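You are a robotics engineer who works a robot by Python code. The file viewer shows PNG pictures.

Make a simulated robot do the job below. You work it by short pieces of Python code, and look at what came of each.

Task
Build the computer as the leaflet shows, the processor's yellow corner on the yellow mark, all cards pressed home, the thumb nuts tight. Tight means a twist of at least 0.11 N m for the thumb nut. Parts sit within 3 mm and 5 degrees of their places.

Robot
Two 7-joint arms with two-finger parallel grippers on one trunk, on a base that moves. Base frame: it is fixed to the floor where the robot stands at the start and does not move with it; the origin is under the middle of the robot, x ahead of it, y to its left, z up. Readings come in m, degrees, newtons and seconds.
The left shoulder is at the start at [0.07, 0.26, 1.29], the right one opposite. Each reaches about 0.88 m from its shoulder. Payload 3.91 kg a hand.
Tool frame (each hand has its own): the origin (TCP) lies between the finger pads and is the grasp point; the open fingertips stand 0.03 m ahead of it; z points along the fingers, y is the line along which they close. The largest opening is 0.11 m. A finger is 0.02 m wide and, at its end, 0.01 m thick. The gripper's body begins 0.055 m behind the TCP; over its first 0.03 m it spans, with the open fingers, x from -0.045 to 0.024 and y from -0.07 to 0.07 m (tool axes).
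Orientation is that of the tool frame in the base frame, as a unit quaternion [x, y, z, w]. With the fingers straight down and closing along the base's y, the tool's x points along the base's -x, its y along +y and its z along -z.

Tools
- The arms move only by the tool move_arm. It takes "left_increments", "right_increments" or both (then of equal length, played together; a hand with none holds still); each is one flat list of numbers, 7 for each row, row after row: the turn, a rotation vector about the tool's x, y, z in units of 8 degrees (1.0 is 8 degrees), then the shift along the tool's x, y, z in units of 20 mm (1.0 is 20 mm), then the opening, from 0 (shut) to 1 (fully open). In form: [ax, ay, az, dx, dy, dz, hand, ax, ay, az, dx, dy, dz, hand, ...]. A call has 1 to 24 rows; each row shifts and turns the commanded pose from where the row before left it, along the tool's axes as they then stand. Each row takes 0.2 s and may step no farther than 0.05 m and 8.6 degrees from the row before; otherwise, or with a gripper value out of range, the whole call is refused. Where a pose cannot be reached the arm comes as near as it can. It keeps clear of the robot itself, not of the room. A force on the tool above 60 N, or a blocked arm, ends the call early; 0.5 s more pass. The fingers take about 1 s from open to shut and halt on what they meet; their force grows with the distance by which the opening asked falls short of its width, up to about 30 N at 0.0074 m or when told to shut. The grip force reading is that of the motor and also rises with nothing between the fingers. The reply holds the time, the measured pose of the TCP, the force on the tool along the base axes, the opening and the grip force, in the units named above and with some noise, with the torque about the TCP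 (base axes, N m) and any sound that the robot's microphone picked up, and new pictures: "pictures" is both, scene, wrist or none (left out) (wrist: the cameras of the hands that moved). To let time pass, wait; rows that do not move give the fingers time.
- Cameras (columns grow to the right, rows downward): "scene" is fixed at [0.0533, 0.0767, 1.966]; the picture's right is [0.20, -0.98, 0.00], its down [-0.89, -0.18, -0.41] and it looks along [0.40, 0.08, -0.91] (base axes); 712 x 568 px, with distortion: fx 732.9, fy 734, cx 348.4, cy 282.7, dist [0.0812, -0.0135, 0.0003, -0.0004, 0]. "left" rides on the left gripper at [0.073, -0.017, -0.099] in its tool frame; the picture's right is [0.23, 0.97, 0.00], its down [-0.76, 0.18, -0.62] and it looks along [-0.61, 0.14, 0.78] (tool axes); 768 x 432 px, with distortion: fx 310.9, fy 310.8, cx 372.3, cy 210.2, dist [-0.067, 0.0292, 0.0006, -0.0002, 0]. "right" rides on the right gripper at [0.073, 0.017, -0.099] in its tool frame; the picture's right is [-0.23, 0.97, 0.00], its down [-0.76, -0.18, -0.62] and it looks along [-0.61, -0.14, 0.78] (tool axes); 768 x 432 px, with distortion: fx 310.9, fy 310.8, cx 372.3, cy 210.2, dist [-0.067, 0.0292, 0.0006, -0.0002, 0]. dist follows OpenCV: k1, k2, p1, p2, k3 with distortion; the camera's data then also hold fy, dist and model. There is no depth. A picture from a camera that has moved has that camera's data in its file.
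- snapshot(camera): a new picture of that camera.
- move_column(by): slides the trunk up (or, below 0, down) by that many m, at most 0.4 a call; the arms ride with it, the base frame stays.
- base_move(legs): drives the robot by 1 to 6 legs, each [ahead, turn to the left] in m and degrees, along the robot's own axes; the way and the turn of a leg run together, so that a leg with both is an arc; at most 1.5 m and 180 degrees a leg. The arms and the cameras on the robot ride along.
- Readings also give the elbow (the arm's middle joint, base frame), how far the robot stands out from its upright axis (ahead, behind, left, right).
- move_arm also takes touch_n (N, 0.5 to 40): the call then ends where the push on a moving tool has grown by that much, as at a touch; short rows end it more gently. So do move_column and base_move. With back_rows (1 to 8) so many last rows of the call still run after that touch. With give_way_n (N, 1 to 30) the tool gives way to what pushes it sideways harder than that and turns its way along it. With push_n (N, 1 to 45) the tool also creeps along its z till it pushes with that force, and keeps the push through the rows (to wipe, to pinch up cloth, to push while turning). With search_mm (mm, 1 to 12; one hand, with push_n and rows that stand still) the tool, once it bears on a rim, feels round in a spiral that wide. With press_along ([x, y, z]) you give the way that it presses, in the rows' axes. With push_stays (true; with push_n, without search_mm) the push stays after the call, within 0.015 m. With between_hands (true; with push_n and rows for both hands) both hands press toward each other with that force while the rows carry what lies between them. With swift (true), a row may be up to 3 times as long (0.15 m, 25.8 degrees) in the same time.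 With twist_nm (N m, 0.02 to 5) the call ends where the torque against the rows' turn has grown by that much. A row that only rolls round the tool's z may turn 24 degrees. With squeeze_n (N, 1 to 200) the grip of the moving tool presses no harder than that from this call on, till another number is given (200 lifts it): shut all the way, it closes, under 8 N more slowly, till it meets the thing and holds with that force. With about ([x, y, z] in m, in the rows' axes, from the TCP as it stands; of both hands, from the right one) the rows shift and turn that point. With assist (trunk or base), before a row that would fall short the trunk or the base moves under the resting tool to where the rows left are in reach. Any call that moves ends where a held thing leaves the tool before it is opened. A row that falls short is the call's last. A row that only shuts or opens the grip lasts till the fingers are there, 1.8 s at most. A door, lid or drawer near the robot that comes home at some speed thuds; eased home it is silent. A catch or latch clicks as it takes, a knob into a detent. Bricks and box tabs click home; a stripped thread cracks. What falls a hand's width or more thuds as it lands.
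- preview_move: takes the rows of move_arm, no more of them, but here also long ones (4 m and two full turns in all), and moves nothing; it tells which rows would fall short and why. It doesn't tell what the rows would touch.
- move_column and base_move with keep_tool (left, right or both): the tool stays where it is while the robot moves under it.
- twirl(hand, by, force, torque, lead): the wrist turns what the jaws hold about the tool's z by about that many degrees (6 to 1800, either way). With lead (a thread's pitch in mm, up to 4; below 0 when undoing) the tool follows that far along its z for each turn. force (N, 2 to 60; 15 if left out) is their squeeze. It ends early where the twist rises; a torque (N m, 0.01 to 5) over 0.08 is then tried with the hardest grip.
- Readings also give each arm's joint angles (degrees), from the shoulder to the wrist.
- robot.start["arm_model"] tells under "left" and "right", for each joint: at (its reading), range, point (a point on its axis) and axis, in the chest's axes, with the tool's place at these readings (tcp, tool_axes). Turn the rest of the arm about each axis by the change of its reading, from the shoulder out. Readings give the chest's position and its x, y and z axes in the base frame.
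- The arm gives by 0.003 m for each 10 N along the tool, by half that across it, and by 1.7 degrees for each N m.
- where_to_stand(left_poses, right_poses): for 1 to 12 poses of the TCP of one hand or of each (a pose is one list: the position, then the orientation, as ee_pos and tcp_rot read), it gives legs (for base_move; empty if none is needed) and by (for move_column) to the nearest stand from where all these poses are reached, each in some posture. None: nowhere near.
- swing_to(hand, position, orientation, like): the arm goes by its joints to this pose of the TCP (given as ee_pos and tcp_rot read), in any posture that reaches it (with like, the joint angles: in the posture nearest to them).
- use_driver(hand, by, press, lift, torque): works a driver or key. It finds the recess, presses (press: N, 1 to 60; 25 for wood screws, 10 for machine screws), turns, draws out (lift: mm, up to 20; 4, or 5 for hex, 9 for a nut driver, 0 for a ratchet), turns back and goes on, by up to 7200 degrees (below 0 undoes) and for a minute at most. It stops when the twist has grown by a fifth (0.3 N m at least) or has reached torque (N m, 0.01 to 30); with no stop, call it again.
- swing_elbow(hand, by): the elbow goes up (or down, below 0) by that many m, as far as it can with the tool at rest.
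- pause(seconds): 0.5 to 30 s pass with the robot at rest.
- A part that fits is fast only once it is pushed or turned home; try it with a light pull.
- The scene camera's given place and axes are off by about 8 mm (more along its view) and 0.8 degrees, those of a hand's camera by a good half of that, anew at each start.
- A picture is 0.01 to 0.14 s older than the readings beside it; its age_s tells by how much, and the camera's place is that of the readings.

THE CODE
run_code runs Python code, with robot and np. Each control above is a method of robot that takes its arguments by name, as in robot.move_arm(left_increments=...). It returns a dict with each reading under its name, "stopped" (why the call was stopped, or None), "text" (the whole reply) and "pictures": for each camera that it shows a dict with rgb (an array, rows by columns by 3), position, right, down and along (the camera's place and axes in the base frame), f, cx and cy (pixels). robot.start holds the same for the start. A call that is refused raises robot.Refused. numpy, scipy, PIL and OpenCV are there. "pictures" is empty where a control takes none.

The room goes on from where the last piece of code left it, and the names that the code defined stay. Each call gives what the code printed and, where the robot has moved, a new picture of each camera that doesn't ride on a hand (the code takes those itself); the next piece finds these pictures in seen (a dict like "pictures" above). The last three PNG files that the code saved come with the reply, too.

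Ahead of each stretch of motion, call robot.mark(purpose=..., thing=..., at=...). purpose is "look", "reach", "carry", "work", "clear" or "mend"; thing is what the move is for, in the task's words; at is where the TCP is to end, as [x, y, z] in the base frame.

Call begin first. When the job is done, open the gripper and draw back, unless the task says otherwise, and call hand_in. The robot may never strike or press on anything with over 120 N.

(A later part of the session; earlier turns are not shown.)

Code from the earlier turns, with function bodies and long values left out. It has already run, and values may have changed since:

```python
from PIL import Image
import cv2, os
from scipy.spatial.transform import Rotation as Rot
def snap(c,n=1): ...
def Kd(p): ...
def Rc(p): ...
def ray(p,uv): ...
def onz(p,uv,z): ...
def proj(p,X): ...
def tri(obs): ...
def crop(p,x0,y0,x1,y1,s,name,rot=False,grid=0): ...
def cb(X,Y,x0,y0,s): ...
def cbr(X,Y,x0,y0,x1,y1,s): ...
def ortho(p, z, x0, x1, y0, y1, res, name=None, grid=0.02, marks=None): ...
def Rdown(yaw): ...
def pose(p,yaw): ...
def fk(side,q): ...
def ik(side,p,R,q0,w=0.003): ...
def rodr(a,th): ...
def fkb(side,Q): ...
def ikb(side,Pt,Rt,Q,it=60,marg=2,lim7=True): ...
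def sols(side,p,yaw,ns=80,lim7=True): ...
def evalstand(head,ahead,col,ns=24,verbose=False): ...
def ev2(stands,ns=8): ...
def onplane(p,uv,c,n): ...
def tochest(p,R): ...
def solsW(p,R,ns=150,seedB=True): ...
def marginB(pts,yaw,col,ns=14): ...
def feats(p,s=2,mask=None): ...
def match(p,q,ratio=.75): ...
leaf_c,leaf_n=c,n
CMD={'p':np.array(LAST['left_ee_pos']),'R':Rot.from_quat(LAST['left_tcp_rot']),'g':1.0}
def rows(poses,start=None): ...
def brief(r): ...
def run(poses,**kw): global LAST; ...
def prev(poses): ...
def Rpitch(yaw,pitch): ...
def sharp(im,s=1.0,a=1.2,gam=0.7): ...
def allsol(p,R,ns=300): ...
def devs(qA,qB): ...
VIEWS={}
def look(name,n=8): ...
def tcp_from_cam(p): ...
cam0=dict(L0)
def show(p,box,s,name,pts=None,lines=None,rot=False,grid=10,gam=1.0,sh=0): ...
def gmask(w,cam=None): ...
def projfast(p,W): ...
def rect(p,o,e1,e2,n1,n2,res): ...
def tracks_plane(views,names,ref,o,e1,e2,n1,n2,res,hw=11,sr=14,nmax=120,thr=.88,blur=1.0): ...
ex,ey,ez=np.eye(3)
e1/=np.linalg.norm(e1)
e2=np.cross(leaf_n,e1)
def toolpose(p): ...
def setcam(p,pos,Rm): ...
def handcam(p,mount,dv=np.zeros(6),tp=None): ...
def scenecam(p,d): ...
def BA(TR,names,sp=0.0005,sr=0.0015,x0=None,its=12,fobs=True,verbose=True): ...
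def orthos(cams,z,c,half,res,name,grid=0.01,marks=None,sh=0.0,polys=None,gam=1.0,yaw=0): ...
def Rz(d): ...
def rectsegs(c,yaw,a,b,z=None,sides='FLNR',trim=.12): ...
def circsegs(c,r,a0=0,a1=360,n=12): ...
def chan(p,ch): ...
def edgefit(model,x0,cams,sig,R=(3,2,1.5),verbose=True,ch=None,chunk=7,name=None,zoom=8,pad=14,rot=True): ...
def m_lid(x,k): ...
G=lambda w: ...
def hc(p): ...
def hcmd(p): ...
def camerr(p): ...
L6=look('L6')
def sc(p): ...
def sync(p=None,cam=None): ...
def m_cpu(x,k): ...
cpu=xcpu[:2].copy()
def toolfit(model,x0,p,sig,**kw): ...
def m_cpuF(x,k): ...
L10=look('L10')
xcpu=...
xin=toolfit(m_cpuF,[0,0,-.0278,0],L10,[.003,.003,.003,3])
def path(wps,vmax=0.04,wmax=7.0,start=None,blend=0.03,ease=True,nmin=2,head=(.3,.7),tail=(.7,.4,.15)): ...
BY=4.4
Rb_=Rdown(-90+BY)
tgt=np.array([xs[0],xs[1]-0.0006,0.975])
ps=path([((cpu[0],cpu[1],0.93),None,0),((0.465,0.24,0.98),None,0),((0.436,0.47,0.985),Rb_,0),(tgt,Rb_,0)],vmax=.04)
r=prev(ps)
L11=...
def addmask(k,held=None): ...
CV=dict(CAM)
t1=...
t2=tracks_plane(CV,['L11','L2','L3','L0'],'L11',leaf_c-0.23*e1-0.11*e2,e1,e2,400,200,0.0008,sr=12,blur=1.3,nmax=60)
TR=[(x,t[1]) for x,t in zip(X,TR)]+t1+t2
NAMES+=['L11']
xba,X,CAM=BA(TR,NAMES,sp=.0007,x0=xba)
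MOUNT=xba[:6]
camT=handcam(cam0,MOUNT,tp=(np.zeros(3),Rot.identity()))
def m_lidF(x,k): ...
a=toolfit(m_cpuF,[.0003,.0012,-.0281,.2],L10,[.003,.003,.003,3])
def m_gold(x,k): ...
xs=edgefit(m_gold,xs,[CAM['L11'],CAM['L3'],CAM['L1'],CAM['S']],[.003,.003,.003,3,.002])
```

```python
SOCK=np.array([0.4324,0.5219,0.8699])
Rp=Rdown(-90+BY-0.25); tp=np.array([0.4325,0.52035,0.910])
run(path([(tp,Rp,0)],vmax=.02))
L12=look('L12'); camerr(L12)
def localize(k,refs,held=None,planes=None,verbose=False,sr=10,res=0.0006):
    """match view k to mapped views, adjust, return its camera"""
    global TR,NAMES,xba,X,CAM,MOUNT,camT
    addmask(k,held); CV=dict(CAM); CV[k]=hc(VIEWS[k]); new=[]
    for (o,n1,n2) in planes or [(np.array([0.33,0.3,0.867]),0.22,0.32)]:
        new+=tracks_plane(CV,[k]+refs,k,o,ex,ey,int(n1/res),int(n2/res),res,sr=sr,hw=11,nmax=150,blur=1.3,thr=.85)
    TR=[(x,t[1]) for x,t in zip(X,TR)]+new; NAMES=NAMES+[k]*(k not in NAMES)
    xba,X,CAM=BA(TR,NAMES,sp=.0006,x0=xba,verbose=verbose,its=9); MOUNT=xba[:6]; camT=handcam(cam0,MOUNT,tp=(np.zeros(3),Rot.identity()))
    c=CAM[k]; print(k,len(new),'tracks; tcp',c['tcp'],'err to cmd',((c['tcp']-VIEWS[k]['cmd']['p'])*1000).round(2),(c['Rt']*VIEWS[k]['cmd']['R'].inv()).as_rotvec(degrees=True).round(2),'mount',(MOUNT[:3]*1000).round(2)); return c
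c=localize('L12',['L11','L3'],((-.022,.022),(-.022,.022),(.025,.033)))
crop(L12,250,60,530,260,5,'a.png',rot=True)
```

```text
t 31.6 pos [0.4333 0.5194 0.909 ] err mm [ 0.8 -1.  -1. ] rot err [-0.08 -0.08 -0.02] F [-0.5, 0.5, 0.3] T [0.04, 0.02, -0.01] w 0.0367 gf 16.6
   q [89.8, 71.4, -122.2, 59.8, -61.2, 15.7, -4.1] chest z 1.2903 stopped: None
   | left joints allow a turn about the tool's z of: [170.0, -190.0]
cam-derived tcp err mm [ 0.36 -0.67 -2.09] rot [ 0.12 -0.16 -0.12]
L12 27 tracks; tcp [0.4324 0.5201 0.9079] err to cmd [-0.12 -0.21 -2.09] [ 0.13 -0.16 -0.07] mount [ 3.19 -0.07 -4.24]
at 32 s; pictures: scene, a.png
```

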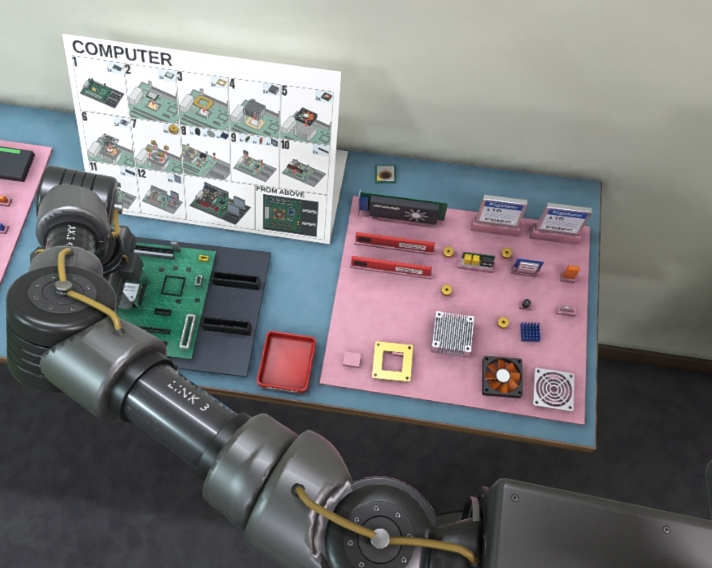

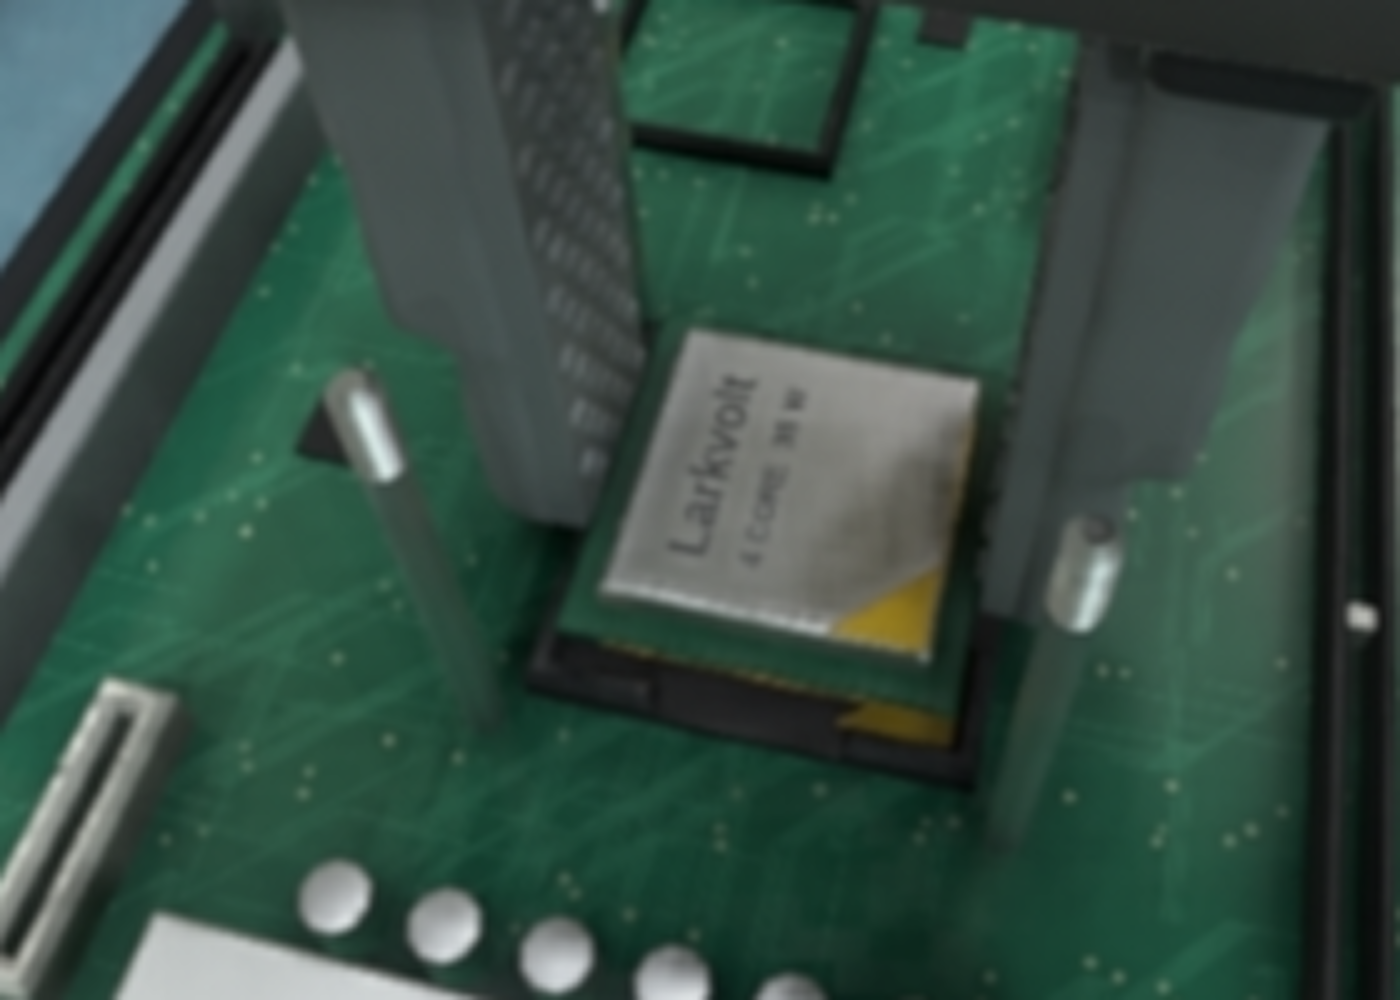

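```python
sync(cam=CAM['L12'])
def descend(xy,z1,R=None,g=None,step=.001,touch=3,z0=None,**kw):
    R=R if R is not None else CMD['R']; g=CMD['g'] if g is None else g
    z0=CMD['p'][2] if z0 is None else z0; n=int(np.ceil((z0-z1)/step))
    ps=[(np.array([xy[0],xy[1],z]),R,g) for z in np.linspace(z0,z1,n+1)[1:]]
    r=run(ps,touch_n=touch,**kw)
    if r['stopped']:
        CMD['p']=np.array([xy[0],xy[1],r['left_ee_pos'][2]])
    return r
r=descend((0.4325,0.52035),0.8995,Rp,0,step=.0008,touch=3)
L13=look('L13'); camerr(L13)
c=localize('L13',['L12','L11'],((-.022,.022),(-.022,.022),(.025,.033)))
show(L13,(305,95,435,205),10,'a.png',rot=True,sh=1.5,gam=.55);
```

```text
sync shift mm [-0.12 -0.21 -2.09] [ 0.13 -0.16 -0.07]
t 33.8 pos [0.4338 0.5197 0.9038] err mm [ 1.3 -0.6  4.3] rot err [-0.16 -0.17 -0.18] F [0.7, 1.2, -0.3] T [-0.03, -0.02, 0.0] w 0.0367 gf 16.3
   q [88.8, 70.9, -122.1, 59.1, -60.4, 16.1, -4.2] chest z 1.2903 stopped: stopped in row 8 (left hand): the force on the tool changed by as much as was asked; the commanded pose now lies on the row's line, as far along as the tool got
   | left joints allow a turn about the tool's z of: [170.0, -190.0]
   | stopped in row 8 (left hand): the force on the tool changed by as much as was asked; the commanded pose now lies on the row's line, as far along as the tool got
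cam-derived tcp err mm [ 0.15 -0.55  0.54] rot [-0.02 -0.05 -0.22]
L13 39 tracks; tcp [0.4335 0.5198 0.9036] err to cmd [ 0.96 -0.55 -0.2 ] [ 0.  -0.1 -0.3] mount [ 3.15 -0.09 -4.35]
at 34 s; pictures: scene, a.png
```

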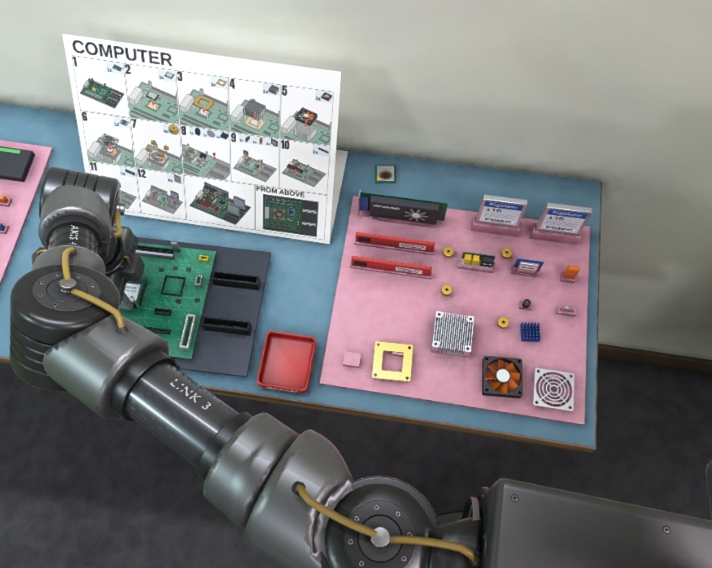

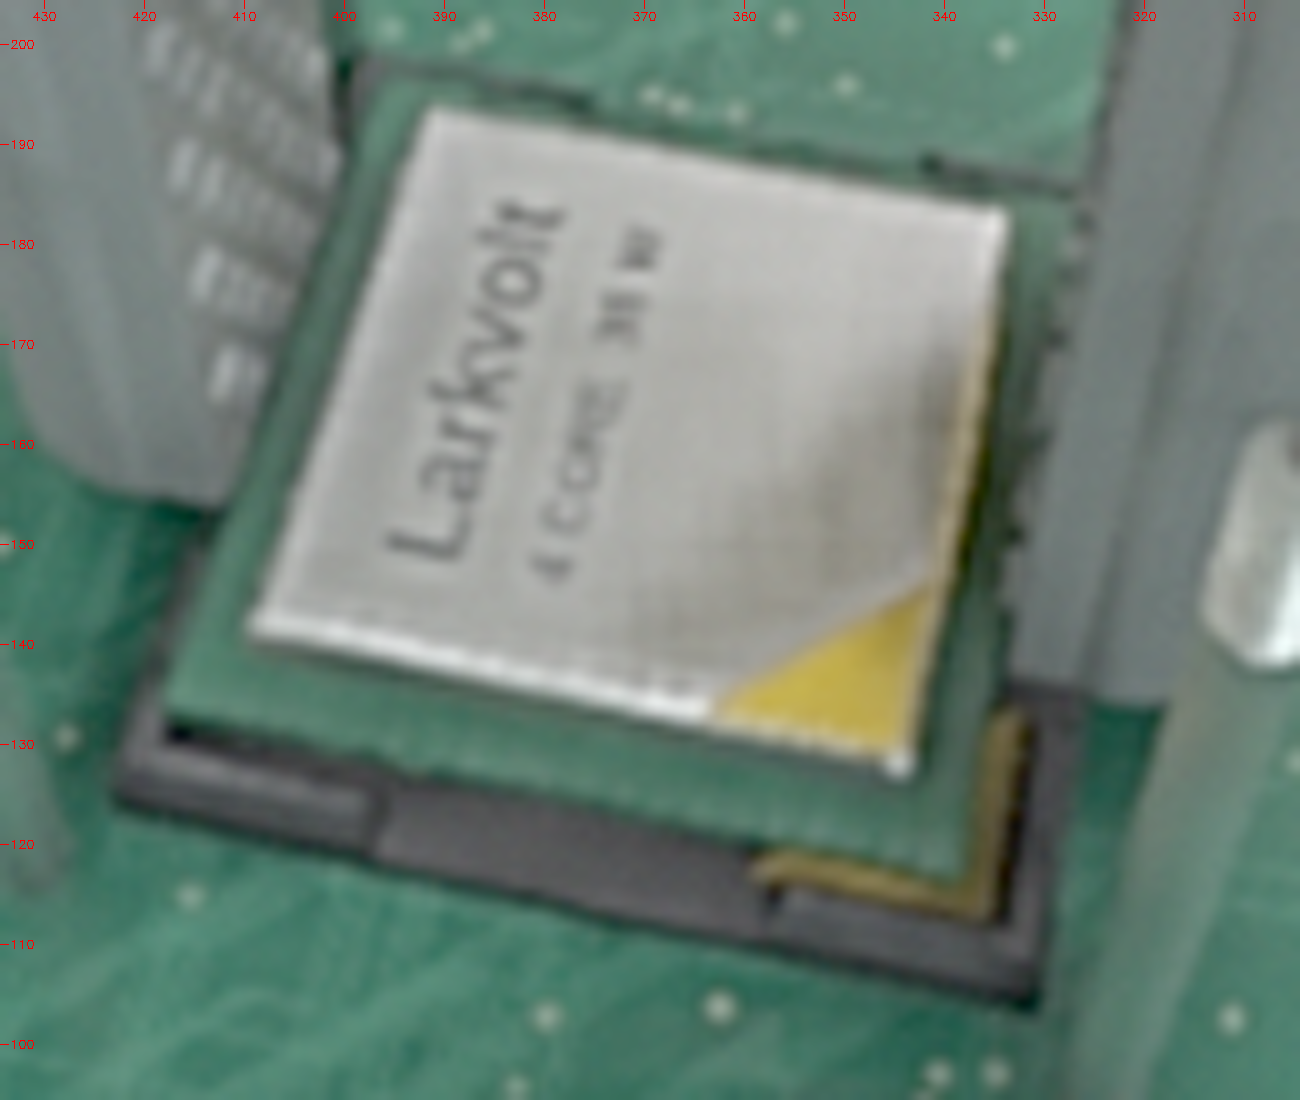

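```python
def nudge(d,drot=None,g=None,n=1,hold=2,**kw):
    p0=CMD['p'].copy(); R0=CMD['R']; g=CMD['g'] if g is None else g; dr=np.zeros(3) if drot is None else np.radians(drot)
    ps=[(p0+np.array(d)*(i+1)/n,Rot.from_rotvec(dr*(i+1)/n)*R0,g) for i in range(n)]; ps+=[ps[-1]]*hold
    return run(ps,**kw)
xs=edgefit(m_gold,xs,[CAM['L11'],CAM['L3'],CAM['L1'],CAM['S']],[.003,.003,.003,3,.002])
xin=toolfit(m_lidF,[0,.0015,-.0279,.25],L13,[.003,.003,.00001,3])
def heldworld(c,xin):
    F=Rdown(-90); Rw=c['Rt']*F.inv(); return c['tcp']+Rw.apply(xin[:3]),Rw.as_rotvec(degrees=True)[2]+xin[3]
pw,yw=heldworld(CAM['L13'],xin); print(pw,yw,'off mm',(pw[:2]-xs[:2])*1000)
d=xs[:2]-pw[:2]
nudge([d[0],d[1],0],[0,0,BY-yw])
L14=look('L14'); c=localize('L14',['L13','L12'],((-.022,.022),(-.022,.022),(.025,.033)))
xin=toolfit(m_lidF,xin,L14,[.003,.003,.00001,3])
pw,yw=heldworld(c,xin); print(pw,yw,'off mm',(pw[:2]-xs[:2])*1000)
show(L14,(305,95,435,205),10,'a.png',rot=True,sh=1.5,gam=.55);
```

```text
fit [0.4321 0.5216 0.8706 4.4863 0.0325] sd [0.0001 0.0001 0.0001 0.5059 0.0001] n 39 med px 0.08
fit [-0.0002  0.0015 -0.0279  0.1401] sd [0.     0.     0.     0.2344] n 27 med px 0.09
[0.4332 0.5213 0.8757] 3.9921601599025647 off mm [ 1.0354 -0.3409]
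t 34.5 pos [0.4331 0.5203 0.9044] err mm [ 1.6 -0.4  0.6] rot err [-0.16 -0.17 -0.1 ] F [-0.1, -0.1, 0.3] T [0.03, 0.03, -0.01] w 0.0367 gf 16.5
   q [88.8, 71.2, -121.9, 59.4, -60.4, 15.9, -3.8] chest z 1.2903 stopped: None
   | left joints allow a turn about the tool's z of: [170.0, -190.0]
L14 36 tracks; tcp [0.4314 0.5204 0.9035] err to cmd [-0.08 -0.31 -0.33] [ 0.05 -0.05 -0.16] mount [ 3.15 -0.09 -4.41]
fit [-0.0001  0.0015 -0.0279  0.0948] sd [0.0001 0.     0.     0.2453] n 27 med px 0.18
[0.4312 0.5219 0.8756] 4.488410803711095 off mm [-0.8917  0.2415]
at 35 s; pictures: scene, a.png
```

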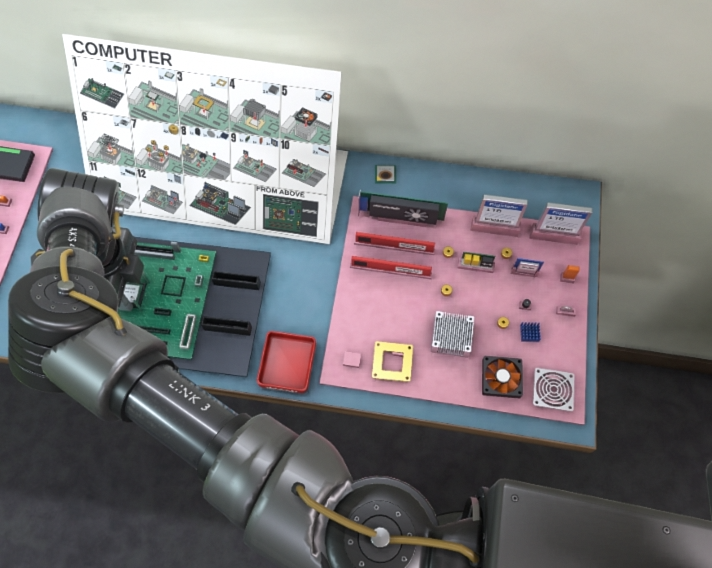

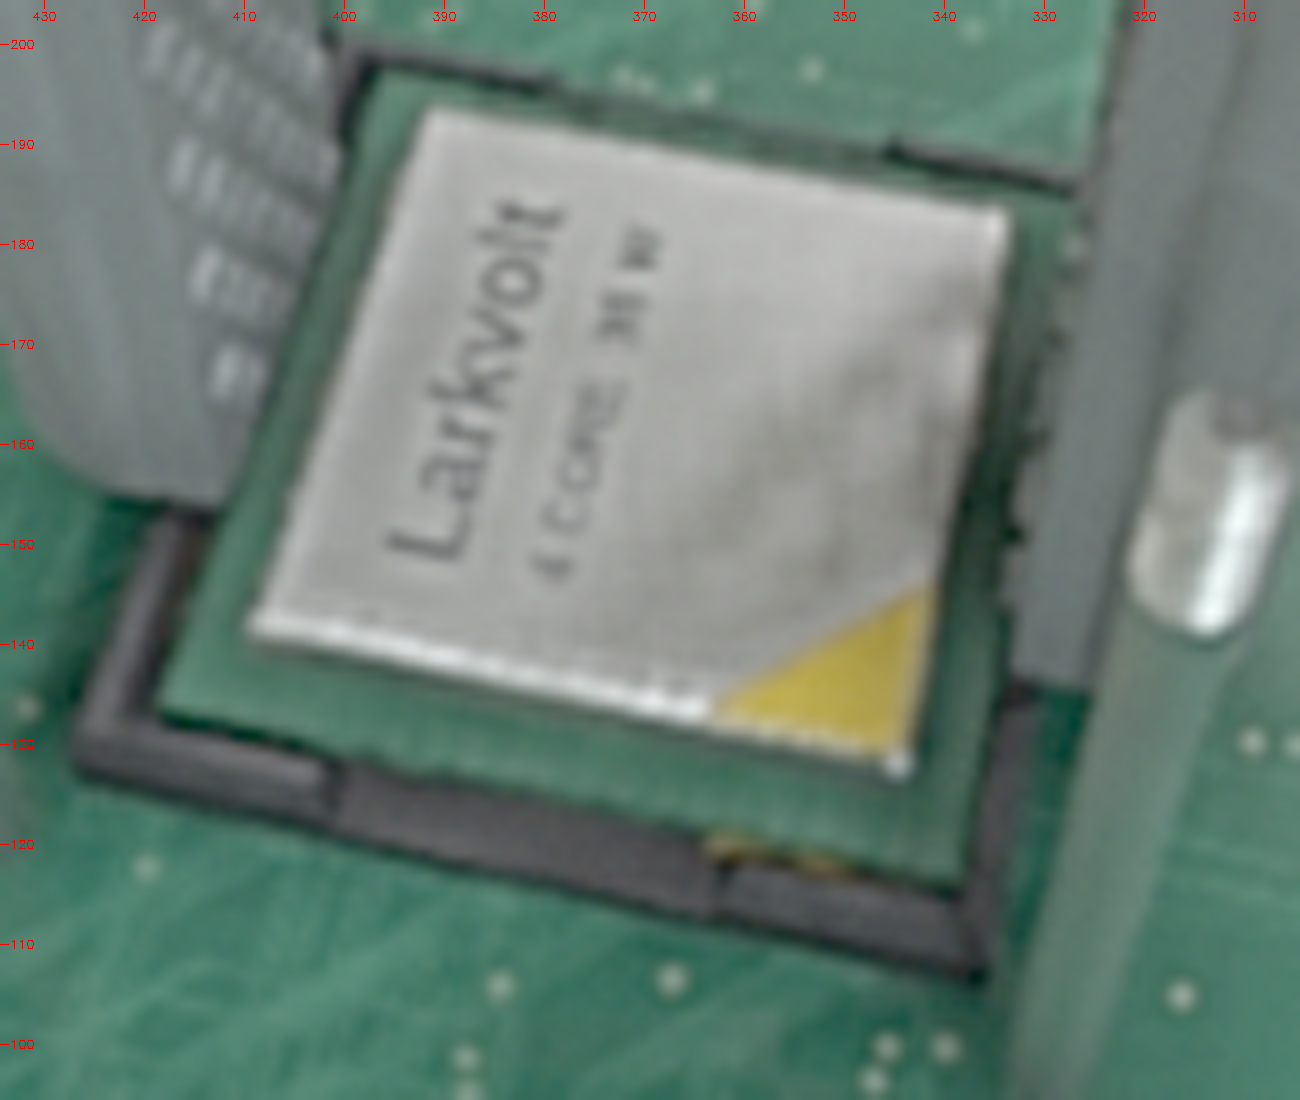

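```python
nudge([0.00085,-0.0002,0],hold=0)
nudge([0,0,-0.0014],n=2,hold=3)
L15=look('L15'); c=localize('L15',['L14','L12'],((-.022,.022),(-.022,.022),(.025,.033)))
xin=toolfit(m_lidF,xin,L15,[.003,.003,.00001,3])
pw,yw=heldworld(c,xin); print(pw,yw,'off mm',(pw[:2]-xs[:2])*1000)
show(L15,(305,95,435,205),10,'a.png',rot=True,sh=1.5,gam=.55);
```

```text
t 34.8 pos [0.4332 0.5203 0.9044] err mm [ 0.9 -0.2  0.6] rot err [-0.16 -0.17 -0.1 ] F [0.3, 0.5, 0.2] T [0.01, 0.05, 0.01] w 0.0367 gf 16.6
   q [88.8, 71.2, -122.0, 59.4, -60.5, 15.9, -3.8] chest z 1.2903 stopped: None
   | left joints allow a turn about the tool's z of: [170.0, -190.0]
t 35.9 pos [0.4331 0.5196 0.9038] err mm [ 0.8 -0.9  1.4] rot err [-0.08 -0.08 -0.1 ] F [-0.2, 0.5, 5.3] T [-0.04, 0.11, 0.01] w 0.0367 gf 15.9
   q [88.6, 70.8, -122.0, 58.8, -60.4, 16.3, -3.9] chest z 1.2894 stopped: None
   | left joints allow a turn about the tool's z of: [170.0, -190.0]
L15 34 tracks; tcp [0.4327 0.5197 0.9036] err to cmd [ 0.43 -0.81  1.2 ] [ 0.01  0.01 -0.16] mount [ 3.16 -0.07 -4.31]
fit [-0.0002  0.0015 -0.0279  0.0508] sd [0.     0.     0.     0.2332] n 27 med px 0.10
[0.4324 0.5212 0.8757] 4.4514684048031175 off mm [ 0.2596 -0.4698]
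at 36 s; pictures: scene, a.png
```

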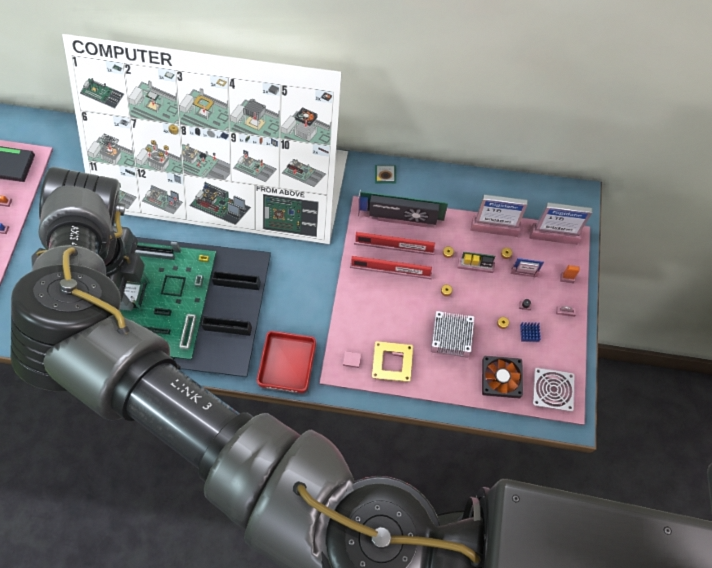

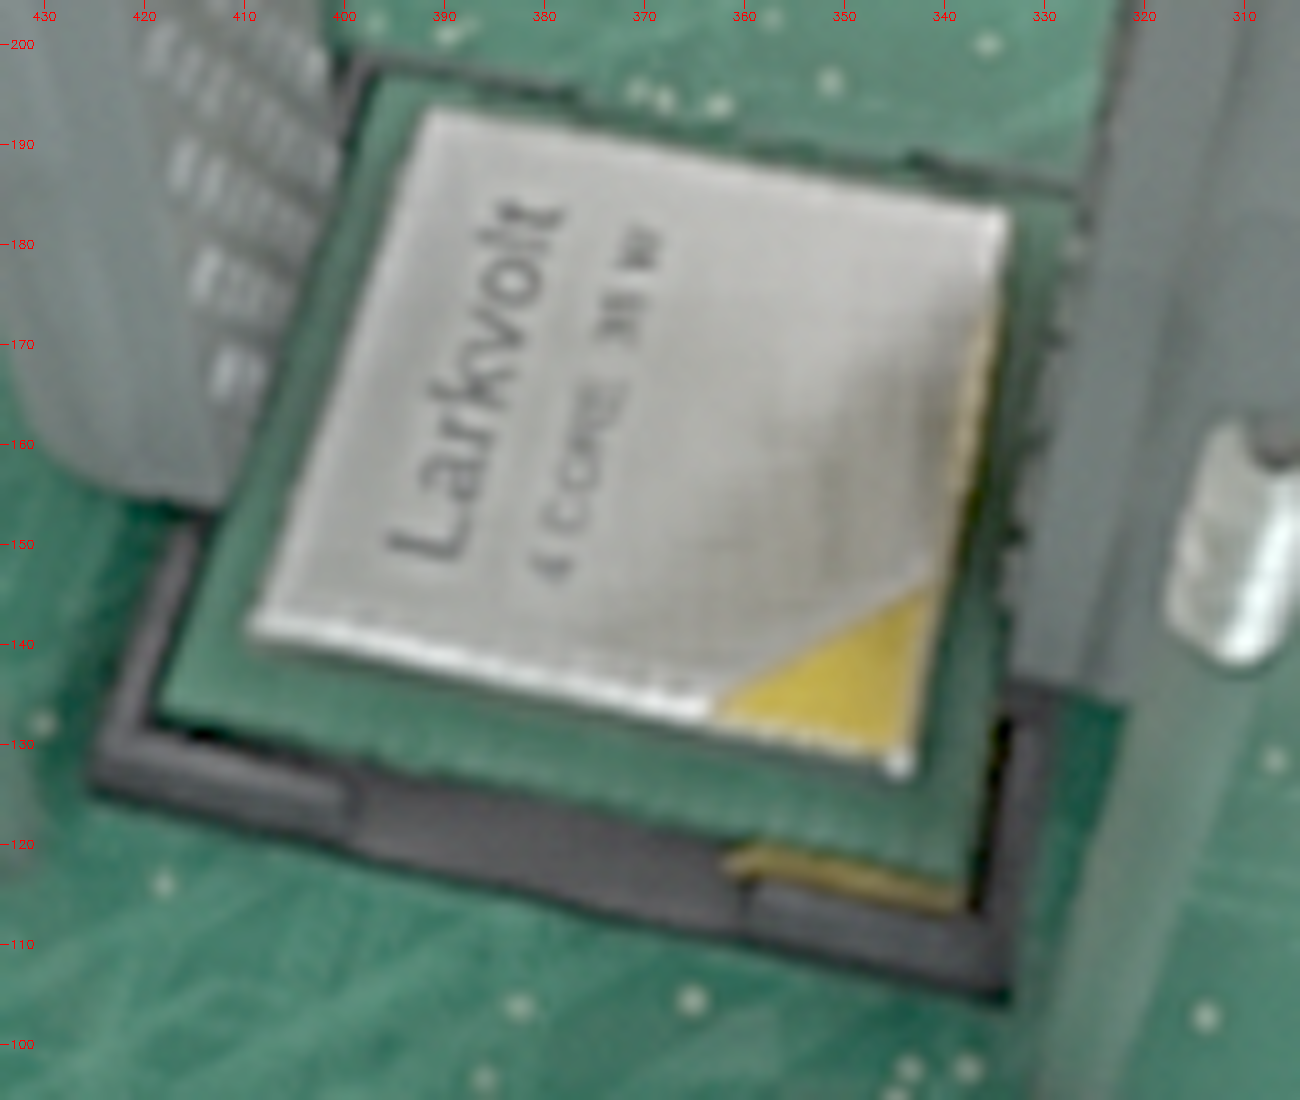

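```python
robot.mark(purpose='clear',thing='processor',at=[0.4325,0.5203,0.96])
p0=CMD['p'].copy(); R0=CMD['R']
run([(p0+[0,0,.001],R0,0),(p0+[0,0,.001],R0,G(.046)),(p0+[0,0,.001],R0,G(.046)),(p0+[0,0,.004],R0,G(.048)),(p0+[0,0,.012],R0,G(.05))])
L16=look('L16'); c=localize('L16',['L15','L12'],((-.03,.03),(-.022,.022),(.03,.045)))
xq=edgefit(m_cpuF,[xs[0],xs[1],0.8745,4.4],[c],[.003,.003,.003,3],name='b.png'); print(xs)
show(L16,(295,85,445,205),9,'a.png',rot=True,sh=1.5,gam=.55);
```

```text
t 37.7 pos [0.4327 0.5204 0.9136] err mm [ 0.4 -0.1 -0.8] rot err [-0.08 -0.08 -0.1 ] F [-0.7, 0.0, -0.1] T [0.02, -0.02, -0.03] w 0.0496 gf 0.0
   q [90.4, 71.6, -121.6, 59.7, -62.4, 15.4, -4.4] chest z 1.2893 stopped: None
   | left joints allow a turn about the tool's z of: [170.0, -190.0]
L16 37 tracks; tcp [0.4329 0.5198 0.9137] err to cmd [ 0.62 -0.72 -0.68] [-0.03 -0.04 -0.15] mount [ 3.16 -0.06 -4.28]
fit [0.4326 0.5203 0.872  4.2762] sd [0.     0.0001 0.0002 0.1788] n 51 med px 0.18
[0.4321 0.5216 0.8706 4.4863 0.0325]
at 38 s; pictures: scene, b.png, a.png
```

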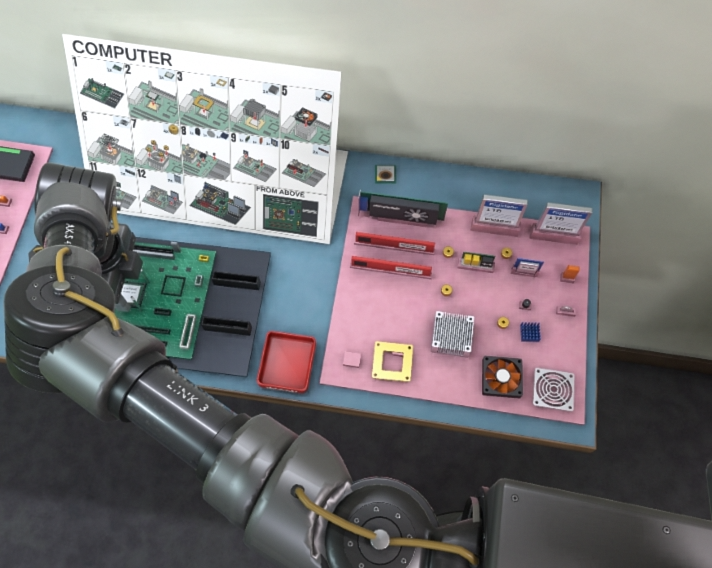

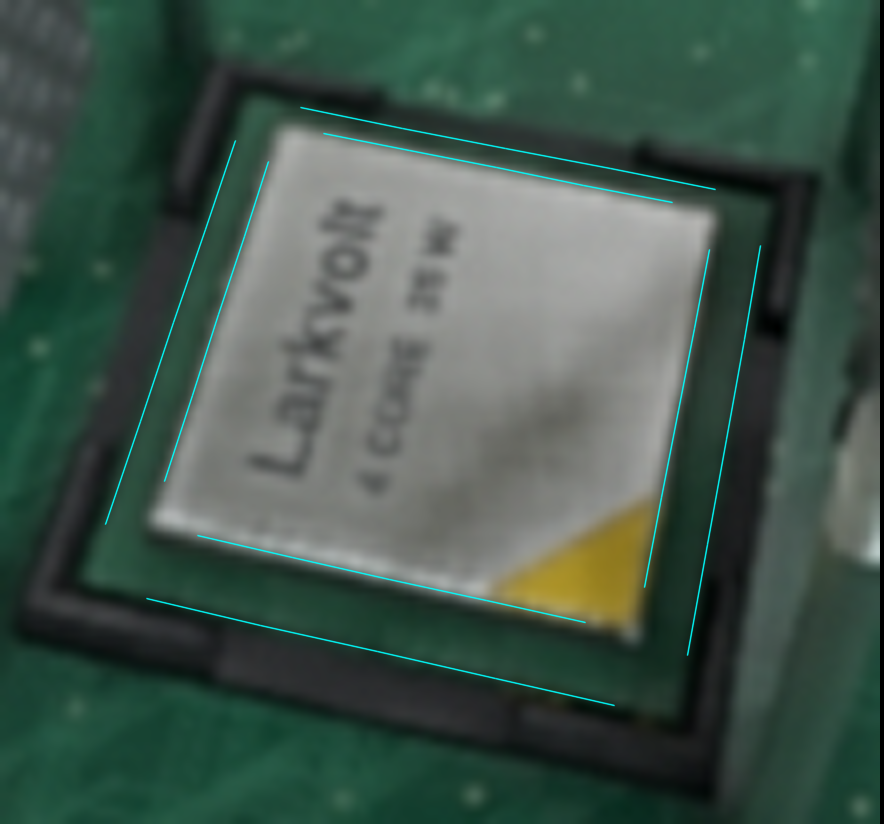

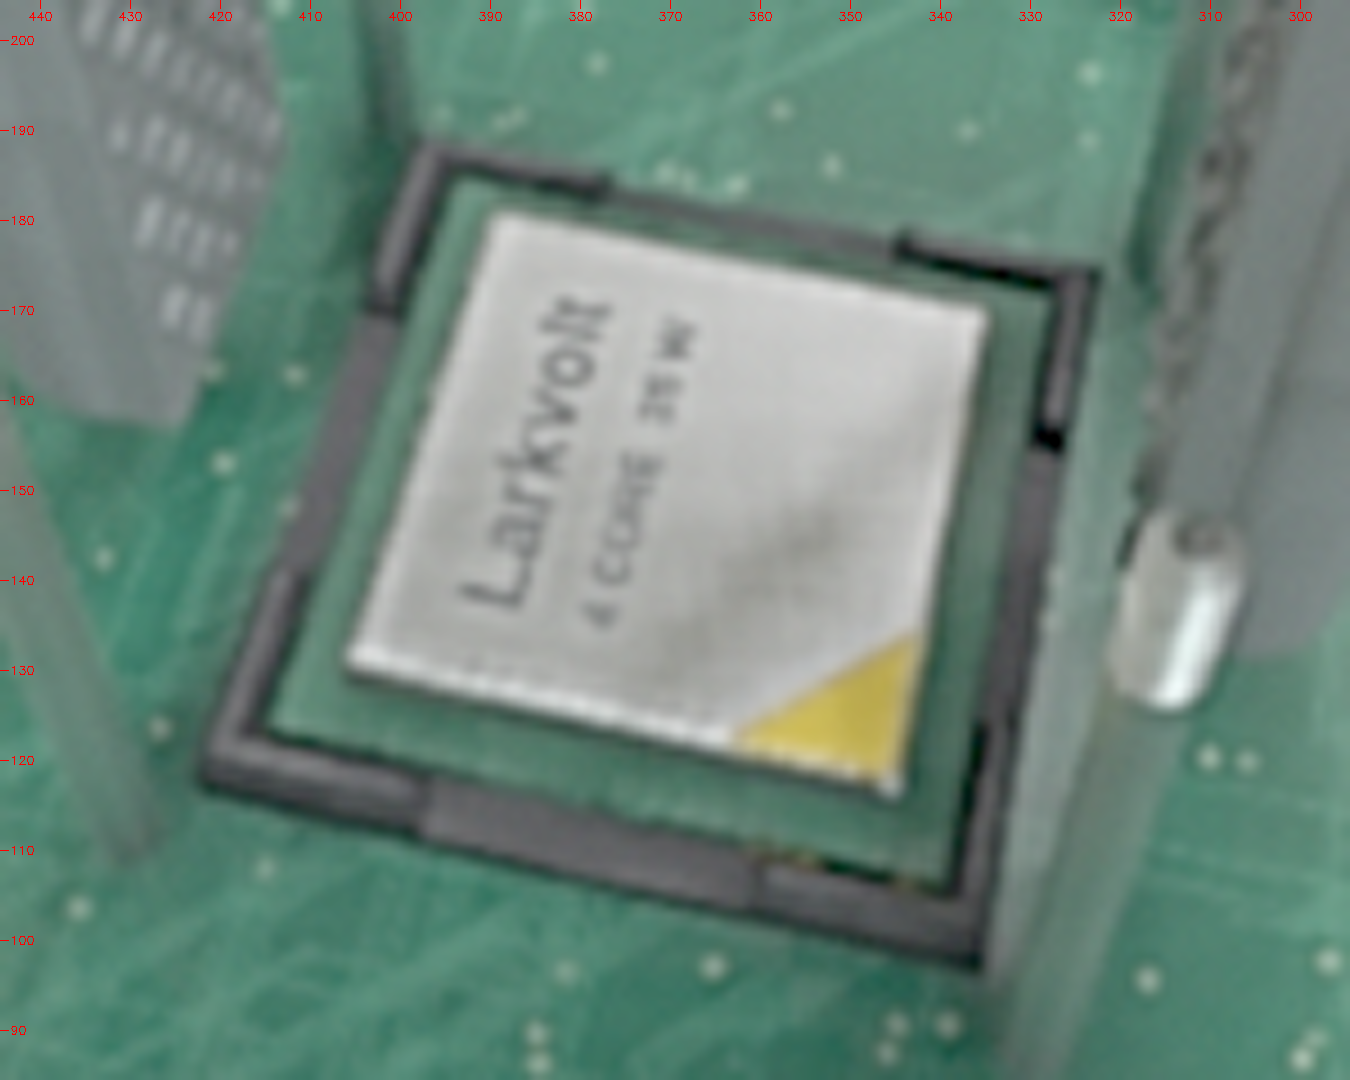

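```python
def studs(c,yaw,s): return [np.array(c[:2])+Rz(yaw).apply([a*s/2,b*s/2,0])[:2] for a,b in ((1,1),(-1,1),(1,-1),(-1,-1))]
def cylsegs(p,c,r,z0,z1):
    d=np.array(c[:2])-p['position'][:2]; D=np.linalg.norm(d); d/=D; n=np.array([-d[1],d[0]]); s=r/D; o=[]
    for sg in (1,-1):
        q=np.array(c[:2])+sg*r*n*np.sqrt(1-s*s)-d*r*s; o.append((np.r_[q,z0],np.r_[q,z1]))
    return o
ims=[]
for k in ('L16','L12','L11','L3'):
    row=[]
    for st in studs(xs,BY,.05)[:2]:
        top=np.r_[st,.925]; u=proj(CAM[k],top)
        ls=[projfast(CAM[k],np.linspace(a,b,3)) for a,b in cylsegs(CAM[k],st,.002,.868,.925)]
        row.append(show(CAM[k],(u[0]-16,u[1]-22,u[0]-16+33,u[1]-22+44),10,None,proj(CAM[k],[np.r_[st,z] for z in(.925,.92,.915)]),lines=ls,rot=True,sh=1,gam=.7,grid=0)[:440,:330])
    ims.append(np.vstack(row))
Image.fromarray(np.hstack(ims)).save('a.png')
orthos([CAM['L4'],CAM['S']],0.863,(0.41,0.085),0.045,0.00013,'b.png',sh=1)
show(L6,(100,0,230,170),7,'c.png',rot=True,sh=1);
```

```text
at 38 s; pictures: a.png, b.png, c.png
```

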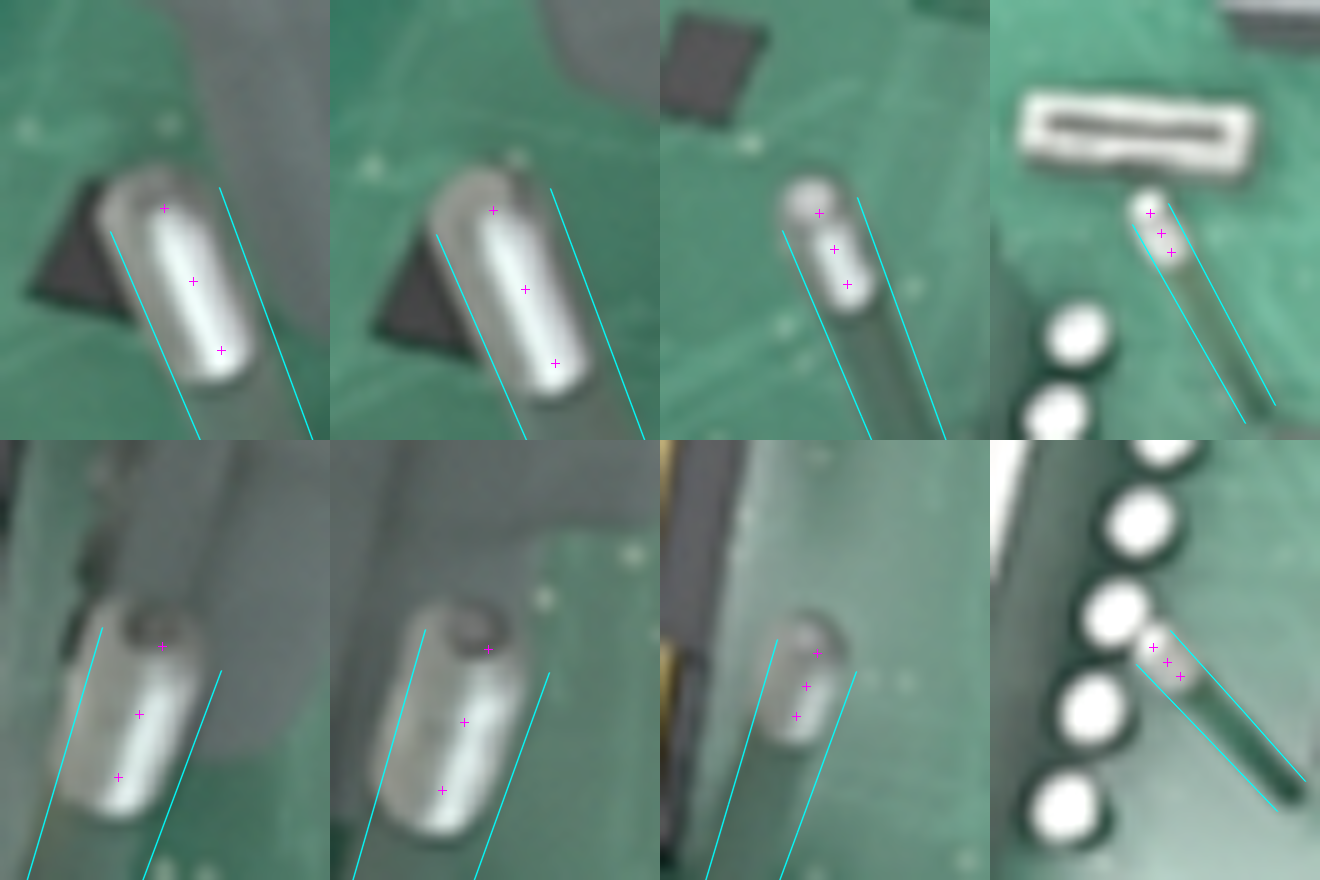

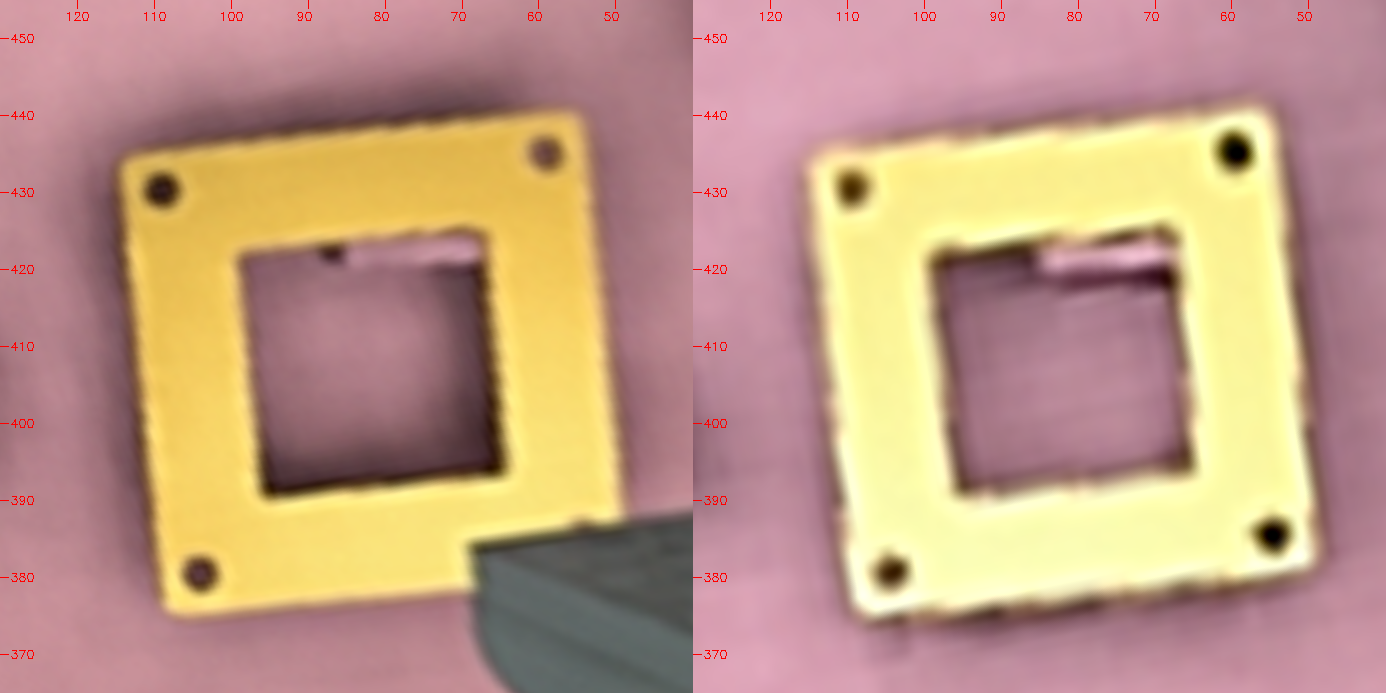

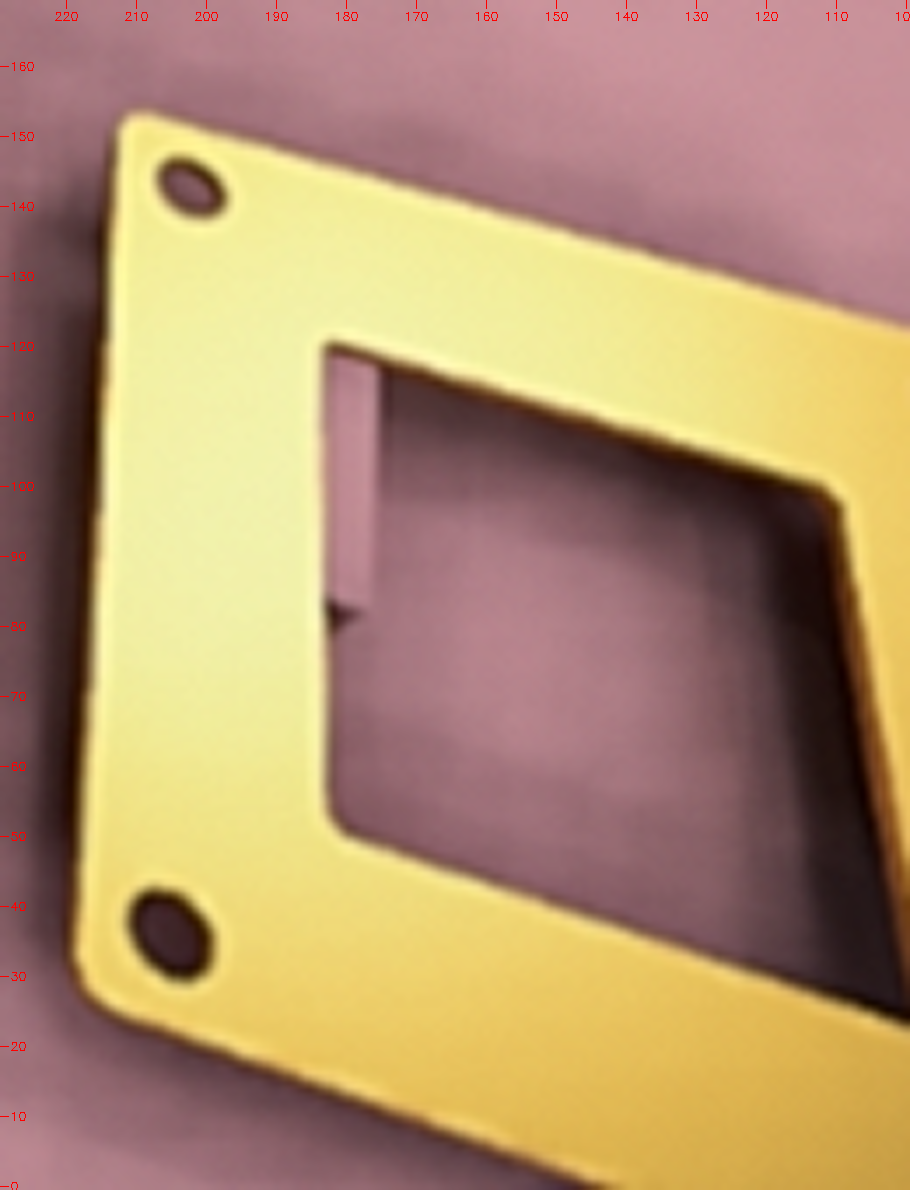

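```python
def pick(p,X3,du,s,rot=True):
    u=proj(p,X3); return u+(-1 if rot else 1)*np.array(du)/s
picks={0:{'L16':(-12,-18),'L12':(-9,-25),'L11':(-8,-15),'L3':(-3,-10)},1:{'L16':(-10,-22),'L12':(-10,-21),'L11':(-10,-18),'L3':(-1,-9)}}
STUD=[]
for i,pk in picks.items():
    st=studs(xs,BY,.05)[i]; Xs,e=tri([(CAM[k],pick(CAM[k],np.r_[st,.925],d,10)) for k,d in pk.items()]); print(Xs,st,e); STUD.append(Xs)
ks=['L16','L12','L13','L11','L3']
def m_studs(x,k):
    p=CAM[ks[k]]; S=studs(x[:2],x[2],x[3]); o=[]
    for i in ([0,1] if ks[k]!='L3' else [0,2]): o+=cylsegs(p,S[i],x[4],.9165,.9235)
    return o
xst=edgefit(m_studs,[xs[0]+.0004,xs[1],BY,.05,.002],[CAM[k] for k in ks],[.002,.002,.1,.0005,.0005],R=(2,1.5,1.5),chunk=4,name='a.png',zoom=3)
def m_brk(x,k):
    o=rectsegs(x[:3],x[3],x[4],x[4],trim=.08)+rectsegs(x[:3],x[3],x[5],x[5],trim=.12)
    for h in studs(x[:2],x[3],x[6]): o+=circsegs(np.r_[h,x[2]],x[7],n=6)
    return o
for k in CAM:
    if 'mask' in VIEWS[k]: CAM[k]['occ']=VIEWS[k]['mask']
xb=edgefit(m_brk,[.4078,.0815,.863,5.5,.06,.032,.05,.0023],[CAM['L4'],CAM['L7'],CAM['S']],[.003,.003,.003,3,.001,.001,.001,.0005],R=(2,1.5,1.2),name='b.png',zoom=[5,3,8])
```

```text
[0.4553 0.5485 0.9265] [0.4551 0.5485] [array([0.2, 0.6]), array([0.6, 0. ]), array([-0. , -0.3]), array([-0. , -0.2])]
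[0.4058 0.5446 0.9261] [0.4053 0.5447] [array([0.1, 0.1]), array([0.1, 0.4]), array([-0.2, -0.5]), array([-0.1,  0. ])]
fit [0.4328 0.5224 4.3859 0.0496 0.0016] sd [0.0001 0.0001 0.0994 0.0001 0.    ] n 41 med px 0.16
fit [0.4079 0.0817 0.8632 5.6857 0.0603 0.0323 0.05   0.0023] sd [0.     0.0001 0.0001 0.1047 0.0001 0.0001 0.0001 0.0001] n 135 med px 0.09
at 38 s; pictures: b.png
```

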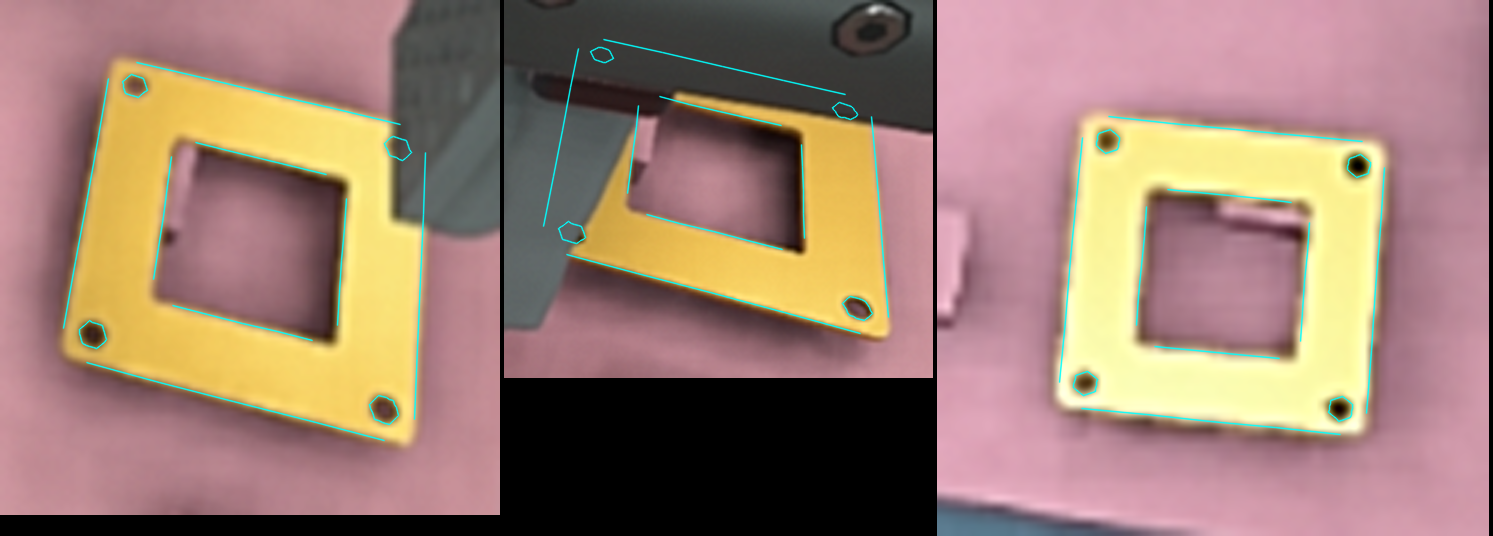

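```python
STC=np.array([0.43247,0.5216]); STZ=0.9263
robot.mark(purpose='reach',thing='bracket',at=[xb[0],xb[1],0.890])
Rg=Rdown(-90+xb[3])
ps=path([((0.4325,0.5203,0.985),None,G(.06)),((0.42,0.40,0.985),None,G(.072)),((0.409,0.12,0.96),Rg,G(.072)),((xb[0],xb[1],0.94),Rg,G(.072)),((xb[0],xb[1],0.908),Rg,G(.072))],blend=.02)
r=prev(ps)
if 'every row' in r['text']:
    run(ps)
    L17=look('L17'); camerr(L17); addmask('L17')
    def m_brkF(x,k): return m_brk(np.r_[x[:4],xb[4:]],k)
    c=hc(L17); c['occ']=L17['mask']
    x1=edgefit(m_brkF,xb[:4],[c],[.003,.003,.002,3],R=(4,2,1.2),name='b.png',zoom=6)
    crop(L17,100,0,668,300,2.5,'a.png',rot=True)
```

```text
17 rows: every row is in reach
t 41.6 pos [0.4103 0.082  0.9097] err mm [2.4 0.3 1.7] rot err [-0.25  0.07 -0.17] F [-0.5, 0.3, -0.3] T [0.02, -0.02, -0.01] w 0.0716 gf 0.0
   q [86.4, 43.1, -115.1, 126.7, -68.5, -18.2, 85.5] chest z 1.2945 stopped: None
   | left joints allow a turn about the tool's z of: [260.0, -80.0]
cam-derived tcp err mm [ 0.92 -0.29  2.03] rot [-0.24  0.14 -0.25]
fit [0.4071 0.0809 0.8634 5.4898] sd [0.     0.0001 0.0001 0.0668] n 101 med px 0.15
at 42 s; pictures: scene, b.png, a.png
```

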